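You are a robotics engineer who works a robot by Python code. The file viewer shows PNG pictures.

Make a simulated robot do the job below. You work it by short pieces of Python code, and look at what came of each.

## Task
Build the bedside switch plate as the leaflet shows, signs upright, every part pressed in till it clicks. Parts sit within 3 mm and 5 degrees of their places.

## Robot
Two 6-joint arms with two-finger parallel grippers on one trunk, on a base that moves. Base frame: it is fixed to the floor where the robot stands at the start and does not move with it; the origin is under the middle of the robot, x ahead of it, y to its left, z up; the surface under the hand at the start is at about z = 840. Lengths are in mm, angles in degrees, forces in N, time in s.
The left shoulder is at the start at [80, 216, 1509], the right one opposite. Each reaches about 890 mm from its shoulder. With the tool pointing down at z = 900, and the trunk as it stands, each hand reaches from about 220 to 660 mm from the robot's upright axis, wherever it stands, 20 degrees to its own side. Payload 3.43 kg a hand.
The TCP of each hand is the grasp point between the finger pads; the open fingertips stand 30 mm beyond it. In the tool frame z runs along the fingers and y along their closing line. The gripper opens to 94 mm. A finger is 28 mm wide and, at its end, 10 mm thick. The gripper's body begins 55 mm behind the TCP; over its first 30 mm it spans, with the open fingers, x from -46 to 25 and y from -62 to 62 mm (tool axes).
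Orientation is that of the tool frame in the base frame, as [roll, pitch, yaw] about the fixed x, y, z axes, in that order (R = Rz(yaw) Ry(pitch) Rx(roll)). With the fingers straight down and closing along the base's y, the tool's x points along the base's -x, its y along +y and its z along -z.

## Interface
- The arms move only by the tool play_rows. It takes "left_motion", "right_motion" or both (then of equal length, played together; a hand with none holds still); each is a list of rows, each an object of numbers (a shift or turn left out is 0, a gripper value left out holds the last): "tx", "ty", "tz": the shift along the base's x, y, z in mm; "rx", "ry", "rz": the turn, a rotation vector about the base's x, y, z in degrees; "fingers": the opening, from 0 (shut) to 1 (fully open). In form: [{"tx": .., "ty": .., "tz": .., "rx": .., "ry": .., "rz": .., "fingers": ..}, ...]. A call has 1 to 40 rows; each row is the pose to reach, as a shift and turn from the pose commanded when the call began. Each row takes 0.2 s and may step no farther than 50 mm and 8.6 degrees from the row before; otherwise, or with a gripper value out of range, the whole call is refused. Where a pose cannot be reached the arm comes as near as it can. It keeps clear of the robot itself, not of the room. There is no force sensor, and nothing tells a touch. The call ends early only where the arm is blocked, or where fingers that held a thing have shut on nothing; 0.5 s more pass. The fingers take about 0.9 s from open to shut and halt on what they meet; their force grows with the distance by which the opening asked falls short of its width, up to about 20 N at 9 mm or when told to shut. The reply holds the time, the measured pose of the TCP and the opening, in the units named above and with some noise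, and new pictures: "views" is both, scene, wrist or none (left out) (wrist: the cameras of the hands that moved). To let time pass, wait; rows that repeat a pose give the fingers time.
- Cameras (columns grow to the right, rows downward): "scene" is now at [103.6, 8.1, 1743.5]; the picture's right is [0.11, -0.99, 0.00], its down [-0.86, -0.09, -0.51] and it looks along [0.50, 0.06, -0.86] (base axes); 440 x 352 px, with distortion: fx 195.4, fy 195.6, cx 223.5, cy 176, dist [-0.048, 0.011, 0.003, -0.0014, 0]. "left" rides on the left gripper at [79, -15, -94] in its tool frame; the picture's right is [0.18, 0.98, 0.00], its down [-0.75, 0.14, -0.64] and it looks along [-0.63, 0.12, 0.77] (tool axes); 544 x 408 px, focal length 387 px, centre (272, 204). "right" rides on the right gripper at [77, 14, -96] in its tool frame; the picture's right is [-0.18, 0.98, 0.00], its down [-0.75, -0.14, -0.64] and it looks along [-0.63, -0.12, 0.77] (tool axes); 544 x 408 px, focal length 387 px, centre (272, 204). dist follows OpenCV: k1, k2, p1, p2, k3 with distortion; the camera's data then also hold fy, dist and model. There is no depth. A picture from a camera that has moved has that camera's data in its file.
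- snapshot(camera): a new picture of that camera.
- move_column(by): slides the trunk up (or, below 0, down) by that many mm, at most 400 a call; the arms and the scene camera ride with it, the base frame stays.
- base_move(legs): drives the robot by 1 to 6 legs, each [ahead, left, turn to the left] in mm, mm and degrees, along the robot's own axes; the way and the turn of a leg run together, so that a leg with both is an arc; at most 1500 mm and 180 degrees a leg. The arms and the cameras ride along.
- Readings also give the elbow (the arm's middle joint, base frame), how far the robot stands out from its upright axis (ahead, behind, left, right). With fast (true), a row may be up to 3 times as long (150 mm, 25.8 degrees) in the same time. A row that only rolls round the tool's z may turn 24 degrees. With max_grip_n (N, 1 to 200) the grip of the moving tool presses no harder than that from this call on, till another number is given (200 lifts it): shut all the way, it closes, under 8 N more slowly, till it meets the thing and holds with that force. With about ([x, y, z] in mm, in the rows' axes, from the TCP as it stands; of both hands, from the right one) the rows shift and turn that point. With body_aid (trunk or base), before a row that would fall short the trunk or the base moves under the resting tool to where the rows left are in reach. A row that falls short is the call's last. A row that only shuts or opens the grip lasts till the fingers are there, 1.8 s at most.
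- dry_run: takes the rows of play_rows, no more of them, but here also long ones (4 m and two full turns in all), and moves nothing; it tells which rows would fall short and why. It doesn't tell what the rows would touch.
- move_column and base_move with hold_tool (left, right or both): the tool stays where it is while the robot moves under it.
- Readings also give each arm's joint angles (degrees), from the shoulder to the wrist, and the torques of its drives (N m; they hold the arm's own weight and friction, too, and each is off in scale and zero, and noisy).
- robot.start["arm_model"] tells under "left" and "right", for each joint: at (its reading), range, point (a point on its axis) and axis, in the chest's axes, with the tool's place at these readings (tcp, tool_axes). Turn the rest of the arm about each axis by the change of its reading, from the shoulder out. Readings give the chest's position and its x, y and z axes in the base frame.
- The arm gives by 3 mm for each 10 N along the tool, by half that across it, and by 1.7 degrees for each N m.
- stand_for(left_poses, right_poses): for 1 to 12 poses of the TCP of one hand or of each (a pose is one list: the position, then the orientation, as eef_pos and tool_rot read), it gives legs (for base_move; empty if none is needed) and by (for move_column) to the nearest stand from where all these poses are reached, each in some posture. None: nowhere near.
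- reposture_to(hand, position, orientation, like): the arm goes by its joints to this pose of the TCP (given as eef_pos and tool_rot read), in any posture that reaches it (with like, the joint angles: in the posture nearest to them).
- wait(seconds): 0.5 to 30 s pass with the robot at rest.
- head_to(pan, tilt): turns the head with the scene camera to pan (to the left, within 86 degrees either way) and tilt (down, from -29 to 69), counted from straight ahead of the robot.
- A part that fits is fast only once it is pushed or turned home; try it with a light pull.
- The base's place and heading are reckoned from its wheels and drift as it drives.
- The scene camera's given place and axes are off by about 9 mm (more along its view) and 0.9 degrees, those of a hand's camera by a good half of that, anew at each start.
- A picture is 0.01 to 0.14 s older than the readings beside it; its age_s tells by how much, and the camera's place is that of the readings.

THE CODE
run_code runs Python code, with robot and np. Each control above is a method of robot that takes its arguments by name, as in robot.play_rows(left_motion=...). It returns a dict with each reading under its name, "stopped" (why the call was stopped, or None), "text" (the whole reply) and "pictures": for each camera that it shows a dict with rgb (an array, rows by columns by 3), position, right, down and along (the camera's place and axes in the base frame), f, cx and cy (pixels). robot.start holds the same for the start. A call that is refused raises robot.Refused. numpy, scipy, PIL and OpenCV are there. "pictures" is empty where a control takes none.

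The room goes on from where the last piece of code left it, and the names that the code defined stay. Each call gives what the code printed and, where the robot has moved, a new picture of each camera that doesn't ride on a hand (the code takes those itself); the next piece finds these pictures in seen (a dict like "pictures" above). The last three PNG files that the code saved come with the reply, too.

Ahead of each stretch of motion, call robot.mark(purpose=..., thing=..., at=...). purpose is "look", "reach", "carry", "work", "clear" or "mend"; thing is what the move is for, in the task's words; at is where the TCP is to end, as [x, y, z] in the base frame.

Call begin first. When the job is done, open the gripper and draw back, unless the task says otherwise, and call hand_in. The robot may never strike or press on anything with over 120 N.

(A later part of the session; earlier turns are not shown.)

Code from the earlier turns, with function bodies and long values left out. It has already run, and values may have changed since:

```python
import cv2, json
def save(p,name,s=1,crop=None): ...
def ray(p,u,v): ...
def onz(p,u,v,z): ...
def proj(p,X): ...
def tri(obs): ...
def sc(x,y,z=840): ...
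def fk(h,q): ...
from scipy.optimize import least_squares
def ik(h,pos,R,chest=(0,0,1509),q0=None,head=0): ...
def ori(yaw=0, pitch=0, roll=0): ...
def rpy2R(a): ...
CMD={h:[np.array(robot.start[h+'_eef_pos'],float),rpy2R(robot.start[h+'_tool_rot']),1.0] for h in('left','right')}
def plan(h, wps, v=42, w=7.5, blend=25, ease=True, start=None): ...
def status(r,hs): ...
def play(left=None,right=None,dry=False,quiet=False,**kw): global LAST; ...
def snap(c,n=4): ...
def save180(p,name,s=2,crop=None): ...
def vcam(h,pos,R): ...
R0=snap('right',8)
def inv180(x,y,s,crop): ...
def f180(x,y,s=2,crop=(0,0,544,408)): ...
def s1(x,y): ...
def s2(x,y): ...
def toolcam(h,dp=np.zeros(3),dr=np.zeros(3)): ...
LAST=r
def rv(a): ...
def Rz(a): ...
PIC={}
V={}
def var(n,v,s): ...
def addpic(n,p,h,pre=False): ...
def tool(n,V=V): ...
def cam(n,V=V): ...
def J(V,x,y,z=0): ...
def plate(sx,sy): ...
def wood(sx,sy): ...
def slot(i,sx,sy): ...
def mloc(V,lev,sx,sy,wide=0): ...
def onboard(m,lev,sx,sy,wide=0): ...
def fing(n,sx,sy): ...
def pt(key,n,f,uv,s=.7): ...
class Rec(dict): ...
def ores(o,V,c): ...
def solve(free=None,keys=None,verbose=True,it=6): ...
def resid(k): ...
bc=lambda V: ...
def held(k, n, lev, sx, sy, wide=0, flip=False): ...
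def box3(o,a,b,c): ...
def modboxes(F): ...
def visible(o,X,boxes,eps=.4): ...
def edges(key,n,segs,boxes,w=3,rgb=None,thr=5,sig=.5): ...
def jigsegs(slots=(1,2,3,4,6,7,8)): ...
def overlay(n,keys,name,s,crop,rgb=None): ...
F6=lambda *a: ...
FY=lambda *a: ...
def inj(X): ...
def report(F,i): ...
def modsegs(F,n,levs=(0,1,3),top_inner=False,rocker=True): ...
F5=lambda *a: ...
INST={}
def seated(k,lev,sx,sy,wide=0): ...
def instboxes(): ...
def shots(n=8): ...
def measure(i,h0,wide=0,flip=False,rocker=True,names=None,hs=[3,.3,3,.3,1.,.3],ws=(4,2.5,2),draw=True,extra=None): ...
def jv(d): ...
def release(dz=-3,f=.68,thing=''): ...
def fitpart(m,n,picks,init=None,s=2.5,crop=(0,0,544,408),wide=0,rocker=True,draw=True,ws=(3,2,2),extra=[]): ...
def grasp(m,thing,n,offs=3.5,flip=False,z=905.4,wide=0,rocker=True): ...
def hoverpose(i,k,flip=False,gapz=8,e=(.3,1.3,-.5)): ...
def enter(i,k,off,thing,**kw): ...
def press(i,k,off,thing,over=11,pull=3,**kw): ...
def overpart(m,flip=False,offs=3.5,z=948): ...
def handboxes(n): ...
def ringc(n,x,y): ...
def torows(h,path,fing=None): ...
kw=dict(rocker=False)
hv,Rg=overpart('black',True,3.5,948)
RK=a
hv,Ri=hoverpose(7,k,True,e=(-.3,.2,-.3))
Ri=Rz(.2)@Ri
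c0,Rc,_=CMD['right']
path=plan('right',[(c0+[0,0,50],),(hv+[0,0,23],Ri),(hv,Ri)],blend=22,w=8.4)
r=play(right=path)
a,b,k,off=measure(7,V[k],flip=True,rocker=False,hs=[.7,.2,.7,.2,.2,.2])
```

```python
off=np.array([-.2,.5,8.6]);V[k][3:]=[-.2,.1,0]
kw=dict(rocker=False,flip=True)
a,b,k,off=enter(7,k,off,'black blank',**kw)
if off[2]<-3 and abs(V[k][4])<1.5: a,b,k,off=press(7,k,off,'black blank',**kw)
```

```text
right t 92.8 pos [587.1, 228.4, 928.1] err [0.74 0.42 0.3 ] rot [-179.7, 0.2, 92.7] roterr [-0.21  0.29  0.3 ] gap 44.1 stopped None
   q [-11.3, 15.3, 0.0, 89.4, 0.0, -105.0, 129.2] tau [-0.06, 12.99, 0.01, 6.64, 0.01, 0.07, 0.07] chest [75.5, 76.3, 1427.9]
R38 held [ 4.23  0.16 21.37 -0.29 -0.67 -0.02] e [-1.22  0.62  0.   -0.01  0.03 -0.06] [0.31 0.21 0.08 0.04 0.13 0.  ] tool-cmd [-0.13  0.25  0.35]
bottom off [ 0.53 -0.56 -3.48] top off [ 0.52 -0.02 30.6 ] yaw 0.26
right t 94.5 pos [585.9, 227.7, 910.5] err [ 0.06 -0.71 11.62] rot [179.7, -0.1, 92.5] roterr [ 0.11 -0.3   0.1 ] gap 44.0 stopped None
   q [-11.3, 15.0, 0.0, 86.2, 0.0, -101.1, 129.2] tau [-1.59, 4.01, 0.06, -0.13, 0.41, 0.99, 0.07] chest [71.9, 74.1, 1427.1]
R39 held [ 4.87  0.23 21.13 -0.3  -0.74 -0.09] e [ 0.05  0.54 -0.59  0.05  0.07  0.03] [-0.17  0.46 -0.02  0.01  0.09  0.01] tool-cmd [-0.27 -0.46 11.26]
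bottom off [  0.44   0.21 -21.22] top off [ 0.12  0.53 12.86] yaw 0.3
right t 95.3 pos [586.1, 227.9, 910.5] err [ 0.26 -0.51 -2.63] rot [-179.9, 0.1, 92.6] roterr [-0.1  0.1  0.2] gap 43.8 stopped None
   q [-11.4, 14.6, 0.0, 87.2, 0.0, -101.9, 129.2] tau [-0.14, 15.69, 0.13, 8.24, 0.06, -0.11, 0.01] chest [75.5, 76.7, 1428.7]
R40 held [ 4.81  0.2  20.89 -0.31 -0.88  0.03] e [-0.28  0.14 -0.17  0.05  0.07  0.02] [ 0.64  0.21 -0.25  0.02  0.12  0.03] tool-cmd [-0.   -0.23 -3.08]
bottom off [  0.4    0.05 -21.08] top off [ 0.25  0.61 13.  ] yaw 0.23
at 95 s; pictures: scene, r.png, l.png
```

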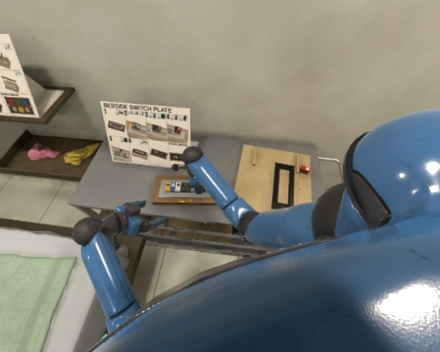

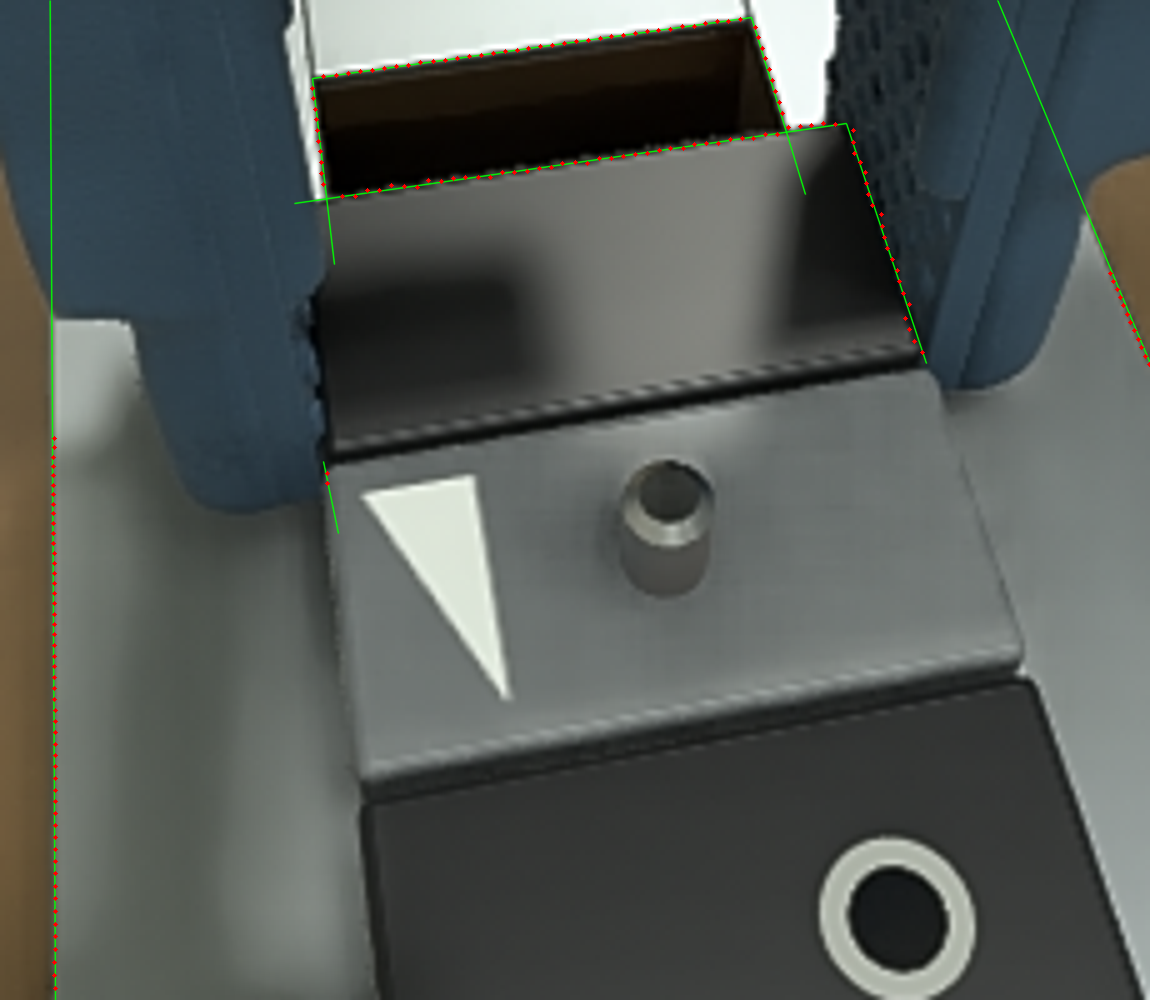

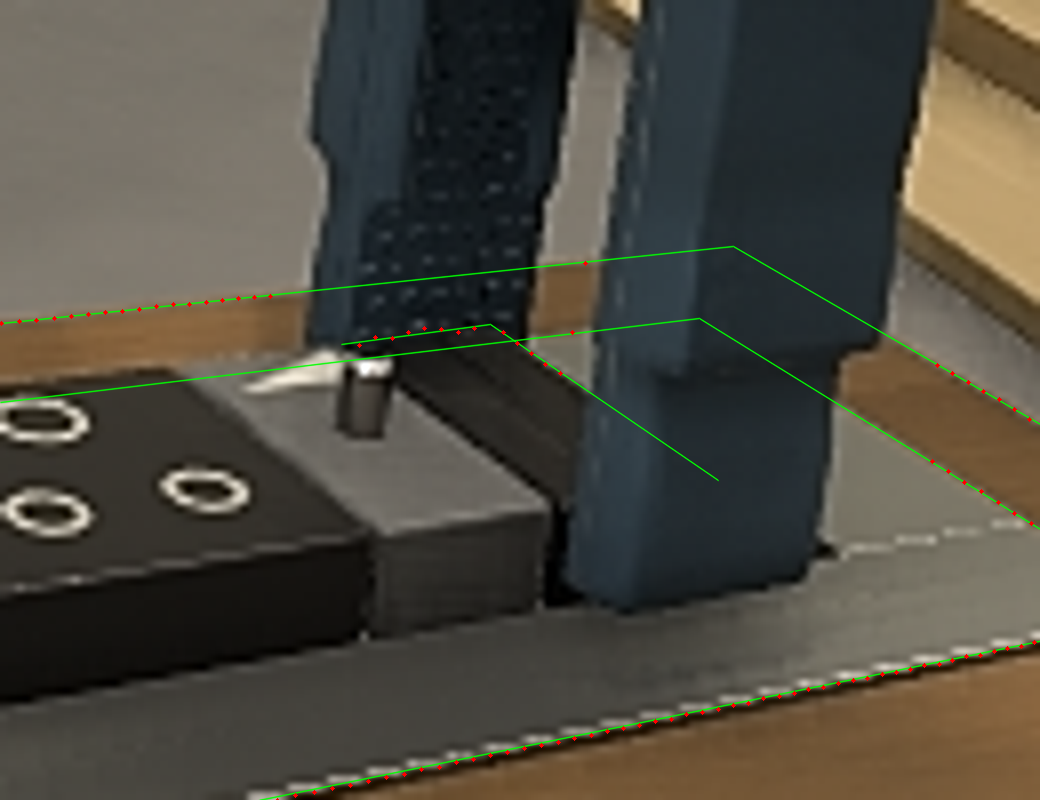

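```python
var('sk',[0,-2.5*V['jd'][5],12.6,0,0,0],[1,1,2,1,1,1]);INST['sk']=0
fitpart('red',RK,[((0,-1,1),(1257,470)),((1,-1,1),(1231,506)),((0,-1,-1),(1345,523)),((1,-1,-1),(1314,560)),((0,1,1),(1345,392))],[715,-276,-105],draw=False)
hv,Rg=overpart('red',False,3.5,948)
r=release(thing='black blank');print(r['right_finger_gap'])
c0,Rc,_=CMD['right']
robot.mark(purpose='reach',thing='red switch',at=hv.tolist())
r=play(right=plan('right',[(c0+[0,0,42],),(hv,Rg)],blend=20,w=8.4))
a,b=shots();RR=a
save180(PIC[a]['p'],'r.png',2.5);save180(PIC[b]['p'],'l.png',4,(130,0,500,200))
fitpart('red',a,[],ws=(6,4,2,2));print(tool(a)[0]-CMD['right'][0])
```

```text
rms 0.53 n 56
red [ 715.66 -278.26 -112.13] +- [0.08 0.14 0.25]
64.0
right t 99.9 pos [713.0, -277.5, 946.8] err [ 0.58 -0.56 -1.2 ] rot [-179.9, 0.1, 157.7] roterr [-0.13 -0.05 -0.17] gap 64.0 stopped None
   q [54.8, 24.9, 0.0, 78.4, -0.1, -103.2, -2.2] tau [0.3, 14.95, 0.01, 6.77, 0.13, -0.08, -0.01] chest [75.7, 76.7, 1428.2]
rms 0.53 n 130
red [ 716.13 -277.98 -112.47] +- [0.05 0.05 0.24]
[ 0.87 -0.6  -0.58]
at 100 s; pictures: scene, r.png, l.png, red.png
```

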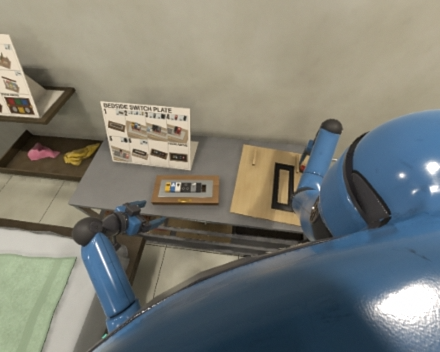

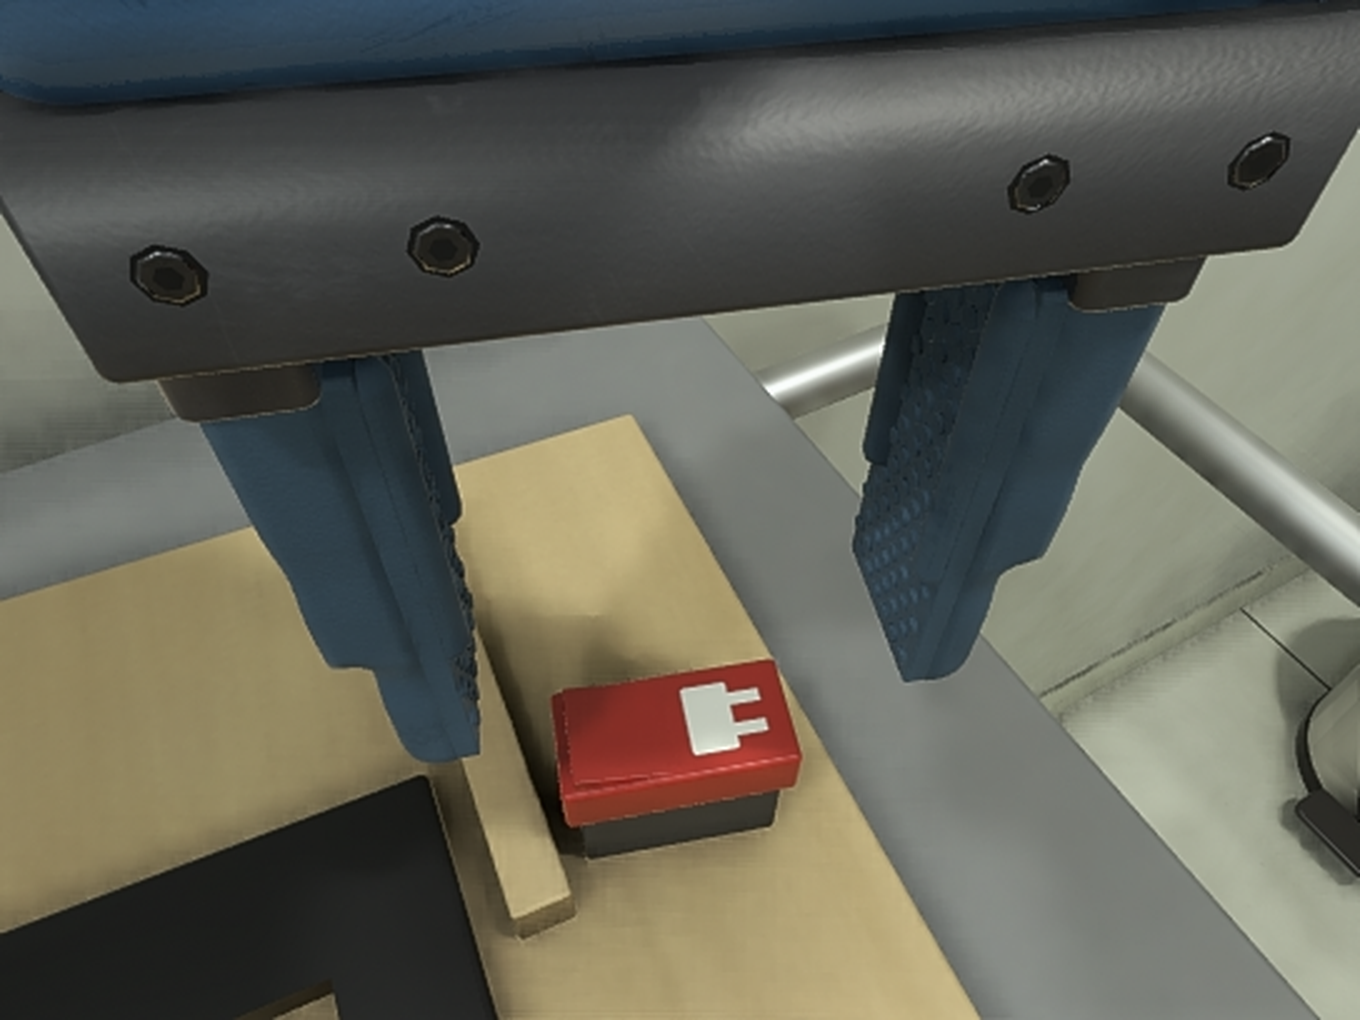

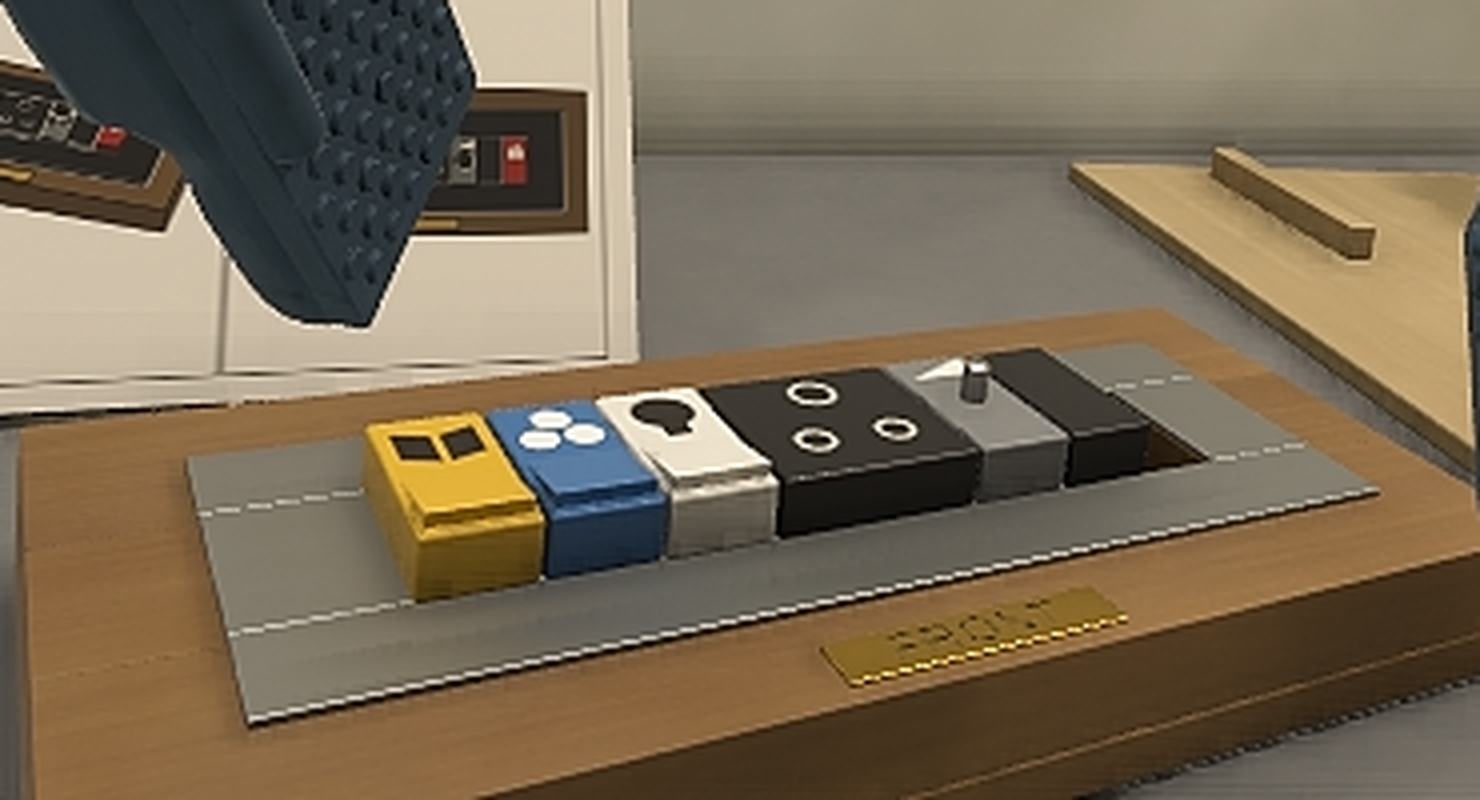

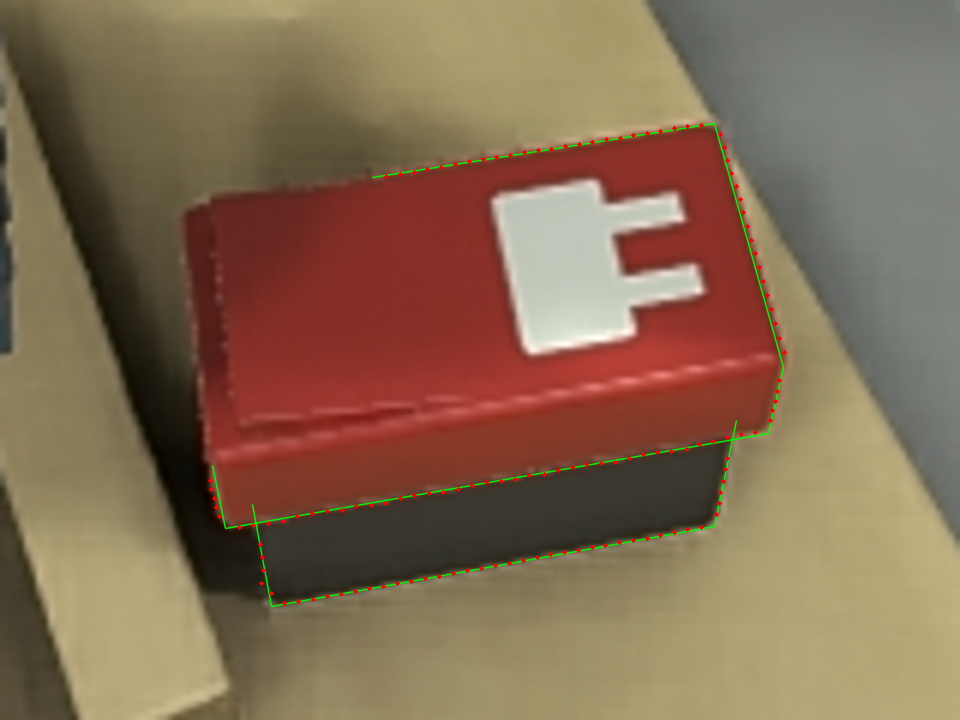

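```python
k=grasp('red','red switch',a,offs=3.7,z=905.0)
assert abs(LAST['right_finger_gap']-44)<1.5 and abs(V[k][0]+3.7)<1.4
hv,Ri=hoverpose(8,k,False,e=(.2,.9,-.3));Ri=Rz(.15)@Ri;print(hv)
c0,Rc,_=CMD['right']
path=plan('right',[(c0+[0,0,50],),(hv+[0,0,23],Ri),(hv,Ri)],blend=22,w=8.4)
robot.mark(purpose='carry',thing='red switch',at=hv.tolist())
r=play(right=path);kg=k
a,b,k,off=measure(8,V[k],hs=[.7,.2,.7,.2,.2,.2])
```

```text
right t 102.3 pos [713.0, -278.0, 905.0] err [ 0.98 -1.91  0.  ] rot [-180.0, 0.0, 157.4] roterr [-0.    0.   -0.13] gap 44.0 stopped None
   q [54.7, 24.5, 0.0, 71.5, -0.1, -96.0, -1.7] tau [-0.37, 15.02, 0.02, 6.49, 0.13, 0.08, 0.04] chest [75.5, 76.7, 1428.2]
rms 0.4 n 152
hR42 [-3.21  0.2  21.4  -0.18 -0.23 -0.15] +- [0.16 0.09 0.23 0.19 0.2  0.19]
[586.62 205.07 939.96]
right t 106.3 pos [586.9, 205.0, 939.9] err [ 0.28 -0.07 -0.06] rot [180.0, -0.3, -87.6] roterr [-0.3  -0.01  0.05] gap 44.0 stopped None
   q [-9.2, 13.1, 0.0, 94.7, -0.2, -107.9, -52.9] tau [-0.73, 11.94, 0.16, 6.92, 0.13, 0.11, 0.08] chest [75.9, 76.7, 1428.2]
R43 held [-3.45  0.26 21.78 -0.19 -0.17 -0.13] e [-0.06  0.94 -0.11  0.08  0.11 -0.06] [ 0.23  0.02 -0.    0.02  0.1  -0.02] tool-cmd [0.12 1.03 0.42]
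bottom off [-0.42  0.26  8.35] top off [-0.21  0.28 42.43] yaw 0.15
at 106 s; pictures: scene, r.png, l.png
```

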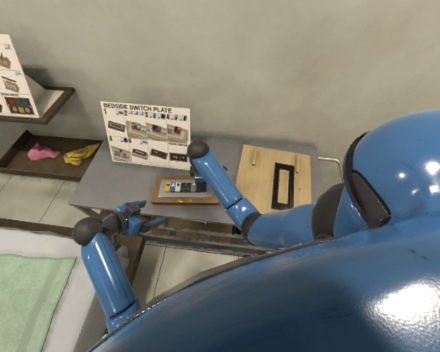

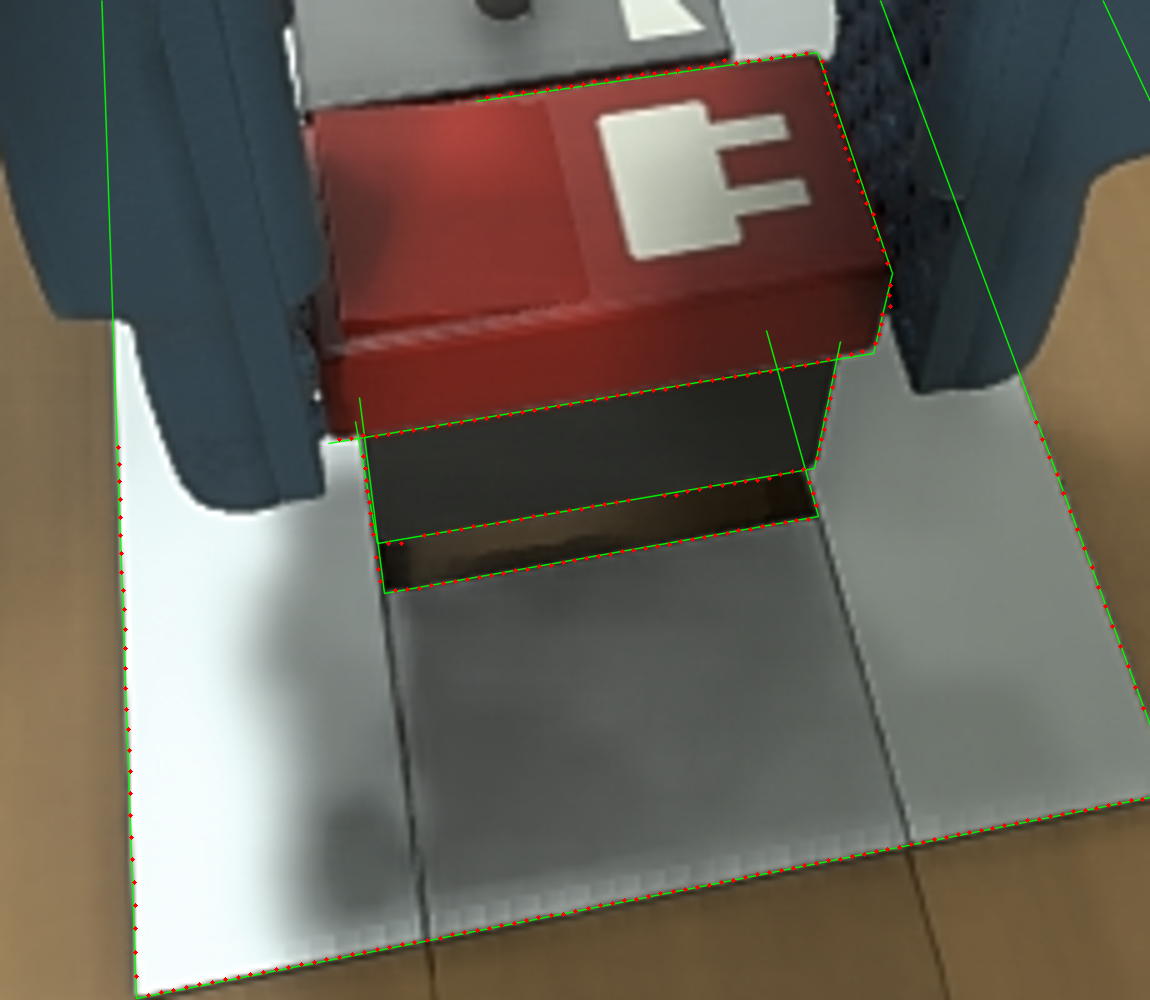

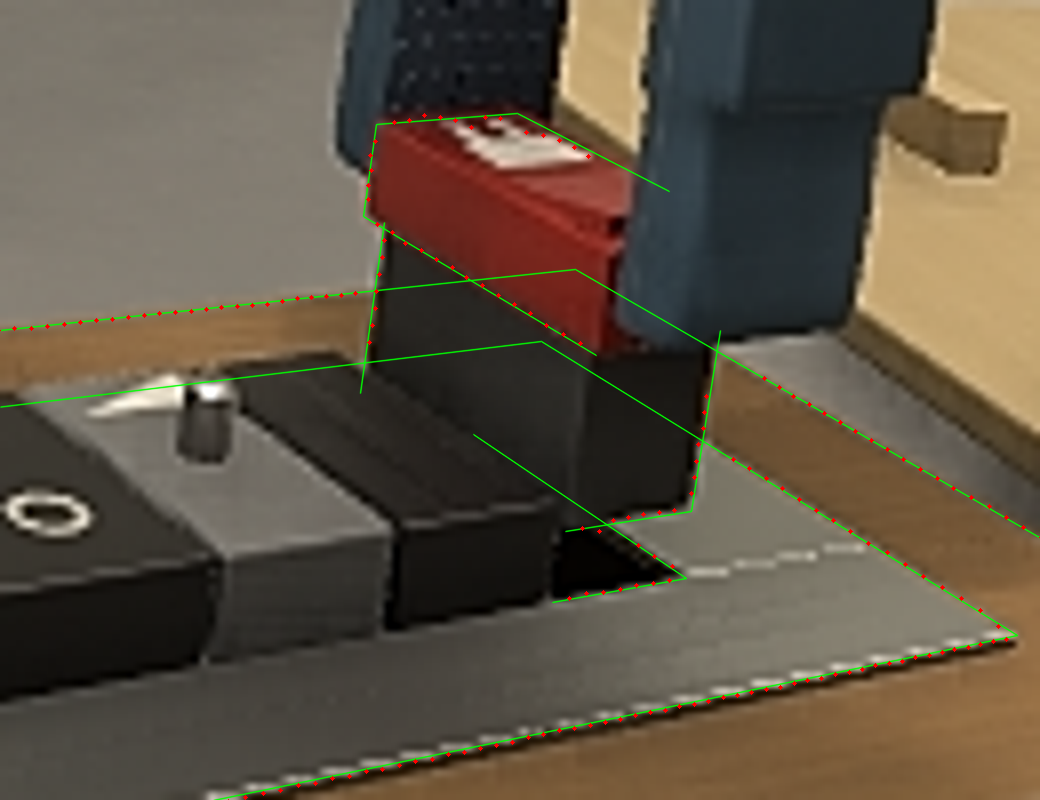

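```python
a,b,k,off=enter(8,k,off*[.8,.8,1],'red switch')
if off[2]<-3 and abs(V[k][4])<1.5: a,b,k,off=press(8,k,off,'red switch')
save180(R0,'k.png',16,(198,103,252,155))
```

```text
right t 107.5 pos [586.7, 205.9, 926.2] err [-0.36  0.97 -0.91] rot [180.0, -0.1, -87.6] roterr [-0.1  -0.    0.05] gap 44.0 stopped None
   q [-9.2, 12.9, 0.0, 92.5, -0.2, -105.6, -52.8] tau [-0.05, 11.93, 0.13, 6.63, 0.16, 0.05, 0.03] chest [75.6, 76.7, 1428.2]
R44 held [-3.26  0.37 21.65 -0.27 -0.88 -0.08] e [ 0.52  0.47  0.71  0.04  0.08 -0.08] [ 0.31 -0.   -0.02  0.    0.09 -0.04] tool-cmd [ 0.21  1.5  -0.08]
bottom off [-0.02  0.89 -4.86] top off [ 0.24  0.44 29.22] yaw 0.02
right t 109.2 pos [586.5, 205.1, 909.9] err [-0.53  0.88 10.33] rot [-179.7, 0.2, -87.8] roterr [ 0.21 -0.29 -0.15] gap 44.5 stopped None
   q [-8.9, 12.5, 0.0, 89.7, 0.1, -102.0, -53.0] tau [-0.11, 3.84, -0.06, 0.28, -0.19, 0.79, 0.07] chest [72.1, 76.1, 1428.9]
R45 held [-3.77  0.11 22.31 -0.24 -1.98 -0.35] e [ 0.3   0.05  0.14  0.05  0.05 -0.13] [ 0.52  0.11 -0.17  0.09  0.1  -0.  ] tool-cmd [-0.38  1.44 10.76]
bottom off [ -0.07   1.72 -22.18] top off [-0.03  0.36 11.88] yaw 0.17
right t 110.1 pos [586.7, 205.2, 910.1] err [-0.33  0.98 -3.23] rot [179.9, 0.1, -87.8] roterr [ 0.1   0.1  -0.15] gap 43.9 stopped None
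   q [-8.9, 12.1, 0.0, 90.7, 0.1, -102.8, -53.0] tau [1.13, 14.37, -0.01, 8.16, -0.51, -0.56, 0.01] chest [76.7, 77.4, 1428.3]
R46 held [-3.7   0.07 22.32 -0.2  -2.76 -0.5 ] e [ 0.01  0.41  0.62  0.04  0.01 -0.06] [ 0.17 -0.22  0.36 -0.03  0.03 -0.06] tool-cmd [-0.14  1.53 -2.89]
bottom off [ -0.06   1.99 -22.07] top off [ 0.14  0.29 11.97] yaw 0.38
at 110 s; pictures: scene, r.png, l.png, k.png
```

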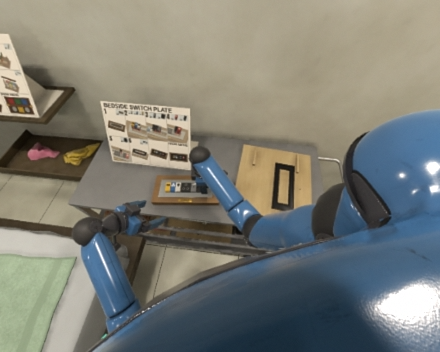

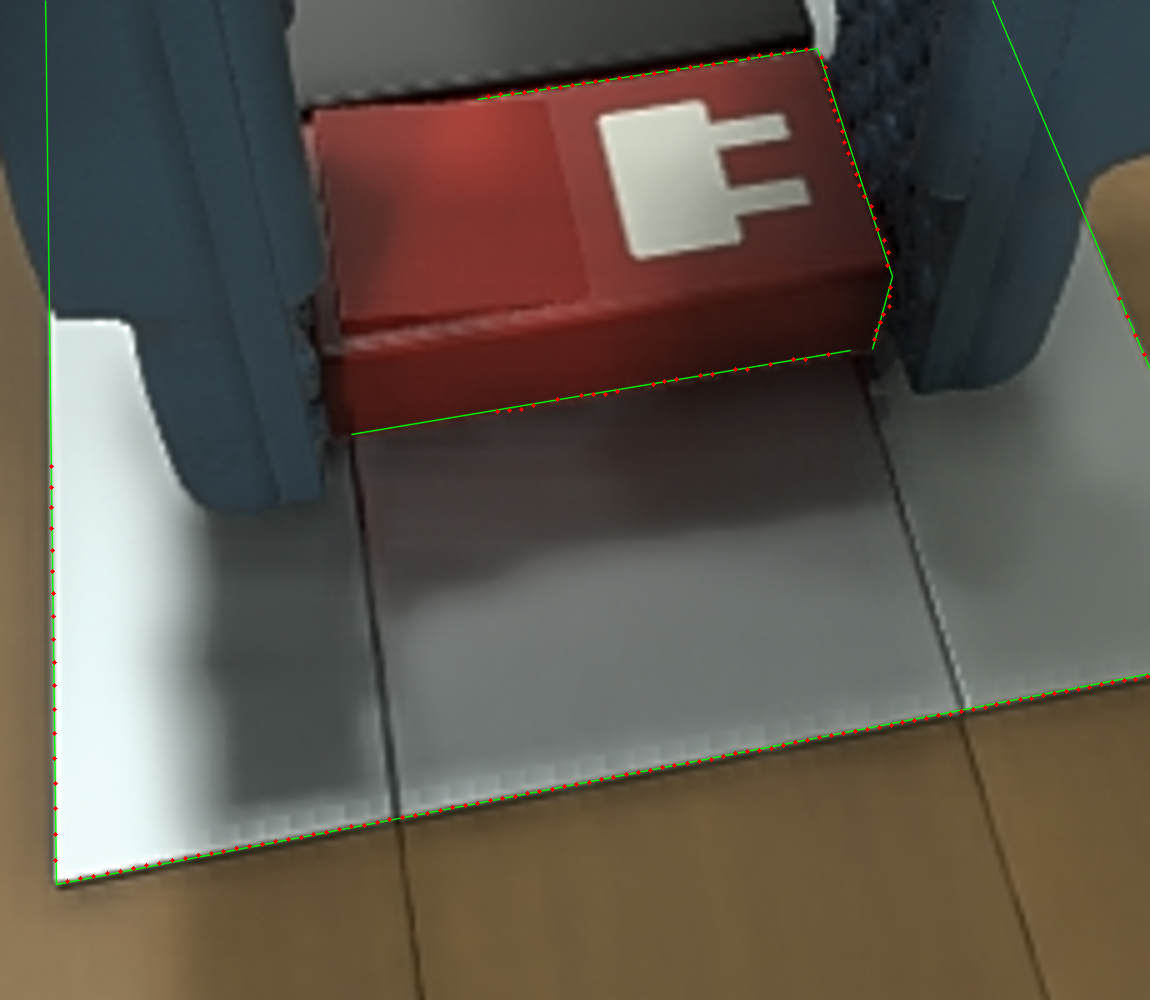

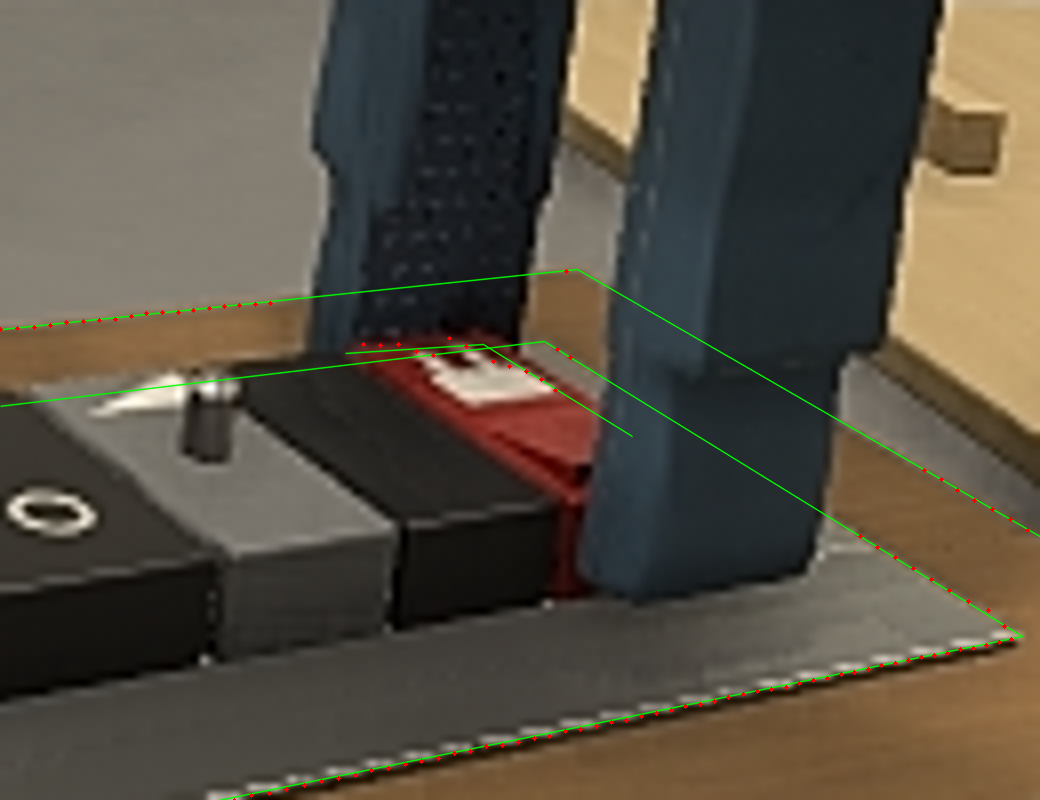

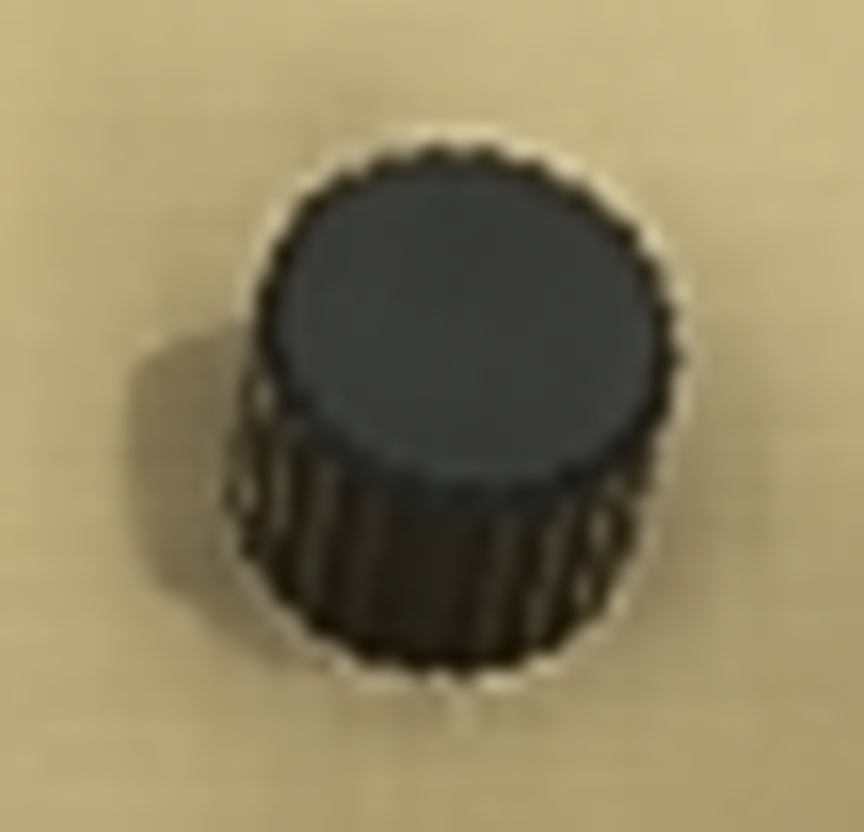

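```python
var('sr',[0,-3.5*V['jd'][5],12.6,0,0,0],[1,1,2,1,1,1]);INST['sr']=0
from scipy.spatial import ConvexHull
TH=np.linspace(0,2*np.pi,72,endpoint=False);CIR=np.stack([np.cos(TH),np.sin(TH),0*TH],1)
def hull(c,X): uv=proj(c,X);return ConvexHull(uv).equations,uv
def hdist(c,X,pts): eq,_=hull(c,X);return (pts@eq[:,:2].T+eq[:,2]).max(1)
def darkcontour(n,u,v,rad,thr=None,ch=None):
    g=PIC[n]['p']['rgb'][max(v-rad,0):v+rad,u-rad:u+rad].astype(float);g=g.mean(2) if ch is None else g@np.array(ch)
    G=cv2.resize(g,None,fx=8,fy=8,interpolation=cv2.INTER_LINEAR);thr=thr or (np.percentile(g,8)+np.percentile(g,60))/2
    cs,_=cv2.findContours((G<thr).astype(np.uint8),cv2.RETR_EXTERNAL,cv2.CHAIN_APPROX_NONE)
    cc=max(cs,key=lambda c_:cv2.pointPolygonTest(c_,(rad*8,min(v,rad)*8),True))[::6,0]
    return (cc+.5)/8-.5+[u-rad,max(v-rad,0)]
def cylpts(x): return np.r_[CIR*x[2]+[x[0],x[1],V['board'][0]],CIR*x[2]+[x[0],x[1],V['board'][0]+x[3]]]
kp0=darkcontour('R0',223,129,28)
s_=least_squares(lambda x:hdist(cam('R0'),cylpts(x),kp0),[463,-240,9,20],loss='soft_l1');KN=s_.x;print('knob',KN,np.std(s_.fun))
c=(160,10,390,210)
X,res=tri([(cam('R34'),*f180(584,119,5,c)),(cam('R40'),*f180(669,497,5,c)),(cam('R37'),*f180(716,818,4,(110,0,440,280)))]);print(X,res,inj(X)-inj(slot(6,0,0)(V)))
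SH=inj(X)
print('shaft dia',(713-620)/5/387.1*((X-cam('R40')['position'])@cam('R40')['along']))
hv=np.array([KN[0],KN[1],930]);Rg=ori(75);print(ik('right',hv,Rg,chest=(76,76.5,1428.3),head=30.4,q0=LAST['right_joint angles']))
c0,Rc,_=CMD['right']
r=play(right=plan('right',[(c0+[0,0,32],),(hv+[0,0,10],Rg),(hv,Rg)],blend=20,w=8.4),dry=True)
```

```text
knob [ 463.67 -239.17    9.59   13.43] 0.6362902227872411
[584.76 255.53 898.47] [array([-0., -0.]), array([-0.1,  0.3]), array([ 0. , -0.3])] [ 0.13 -0.03 22.31]
shaft dia 5.971530057890789
(array([  69.42,  -12.52,    0.  ,  121.51,   -0.01, -108.99, -114.02]), np.float64(1.894337161581781e-13))
14 rows right hand would fall short: row 10, 11, 12, 13, 14 (row 10: the arm would meet the robot's body; short by 27.0 mm and 1.0 degrees; another posture of the arm reaches the last pose; with body_aid the robot looks for a place from which the rows are in reach)
at 110 s; pictures: scene
```

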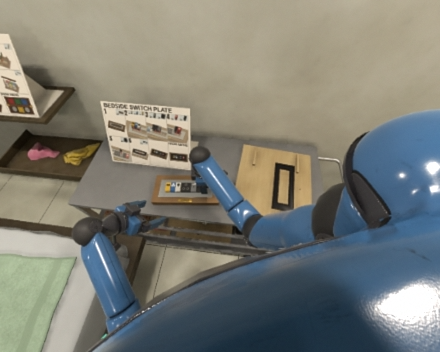

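```python
for yaw in (75,30,-20):
  for via in ([560,-200,940],):
    g=np.array([KN[0],KN[1],885]);Rg=ori(yaw)
    print(yaw,via,end=' ');r=play(right=plan('right',[(c0+[0,0,32],),(via,ori((yaw*3+92)/4)),(g+[0,0,45],Rg),(g,Rg)],blend=40,w=8.4),dry=True)
for dx in (10,20,30,40,60):
    g=np.array([KN[0]+dx*.79,KN[1]-dx*.61,885]);Rg=ori(75)
    print(dx,end=' ');r=play(right=plan('right',[(c0+[0,0,32],),([580,-200,940],ori(80)),(g+[0,0,45],Rg),(g,Rg)],blend=40,w=8.4),dry=True)
print(robot.stand_for(right_poses=[[464,-239,885,180,0,-105],[464,-239,930,180,0,-105],[585,255,930,180,0,-88],[583,400,915,180,0,-88],[630,-160,882,180,0,170]])['text'])
```

```text
75 [560, -200, 940] 16 rows right hand would fall short: row 15, 16 (row 15: the arm would meet the robot's body; short by 11.0 mm and 0.0 degrees; the last pose is in reach with the trunk moved by -50.0 mm; with body_aid the robot looks for a place from which the rows are in reach)
30 [560, -200, 940] 16 rows right hand would fall short: row 15, 16 (row 15: the arm would meet the robot's body; short by 11.0 mm and 0.0 degrees; the last pose is in reach with the trunk moved by -50.0 mm; with body_aid the robot looks for a place from which the rows are in reach)
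-20 [560, -200, 940] 17 rows right hand would fall short: row 16, 17 (row 16: the arm would meet the robot's body; short by 11.0 mm and 0.0 degrees; the last pose is in reach with the trunk moved by -50.0 mm; with body_aid the robot looks for a place from which the rows are in reach)
10 17 rows every row is in reach
20 16 rows every row is in reach
30 16 rows every row is in reach
40 16 rows every row is in reach
60 16 rows every row is in reach
legs: [[75.0, 75.0, 0.0]]
by: 0.0
at 110 s; pictures: scene
```

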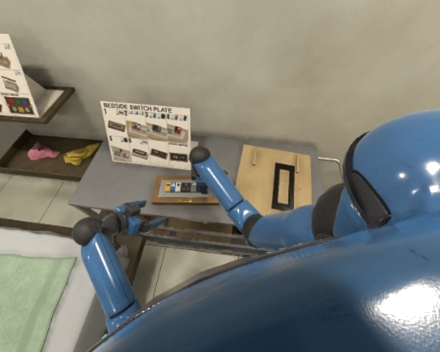

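```python
for pit in (-3,-4,-5):
    Rg=ori(-38,pit);tip=np.array([KN[0],KN[1],853.5]);g=tip-Rg@[0,0,30.2]
    print(pit,g,end=' ');r=play(right=plan('right',[(c0+[0,0,32],),([545,-150,938],ori(-8,pit*.7)),(g+[0,0,40],Rg),(g,Rg)],blend=25,w=8.4),dry=True)
```

```text
-3 [ 464.91 -240.14  883.66] 19 rows every row is in reach
-4 [ 465.33 -240.46  883.63] 19 rows every row is in reach
-5 [ 465.74 -240.79  883.59] 19 rows every row is in reach
at 110 s; pictures: scene
```

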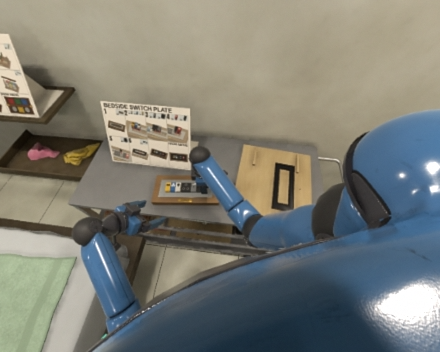

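```python
r=release(thing='red switch');print(r['right_finger_gap'])
c0,Rc,_=CMD['right'];pit=-3.5
Rg=ori(-38,pit);tip=np.array([KN[0],KN[1],853.5]);g=tip-Rg@[0,0,30.2];hv=g+[0,0,32]
robot.mark(purpose='reach',thing='dimmer knob',at=hv.tolist())
r=play(right=plan('right',[(c0+[0,0,36],),([545,-150,938],ori(-8,pit*.7),.45),(hv,Rg)],blend=25,w=8.4))
a,b=shots();RN=a
save180(PIC[a]['p'],'r.png',2.5);save180(PIC[b]['p'],'l.png',4,(130,0,500,200))
u,v=proj(cam(a),[KN[0],KN[1],857])[0].astype(int);print(u,v)
save180(PIC[a]['p'],'k.png',12,(u-40,v-40,u+40,v+40))
```

```text
64.1
right t 115.4 pos [464.7, -239.3, 916.0] err [-0.42  1.    0.36] rot [-179.8, -3.6, 142.1] roterr [-0.1   0.2   0.11] gap 41.7 stopped None
   q [69.2, -10.7, 0.0, 117.3, -0.2, -110.1, -0.9] tau [-0.75, 4.65, 0.23, 6.92, -0.01, 0.0, 0.09] chest [76.2, 75.9, 1428.7]
270 121
at 115 s; pictures: scene, r.png, l.png, k.png
```

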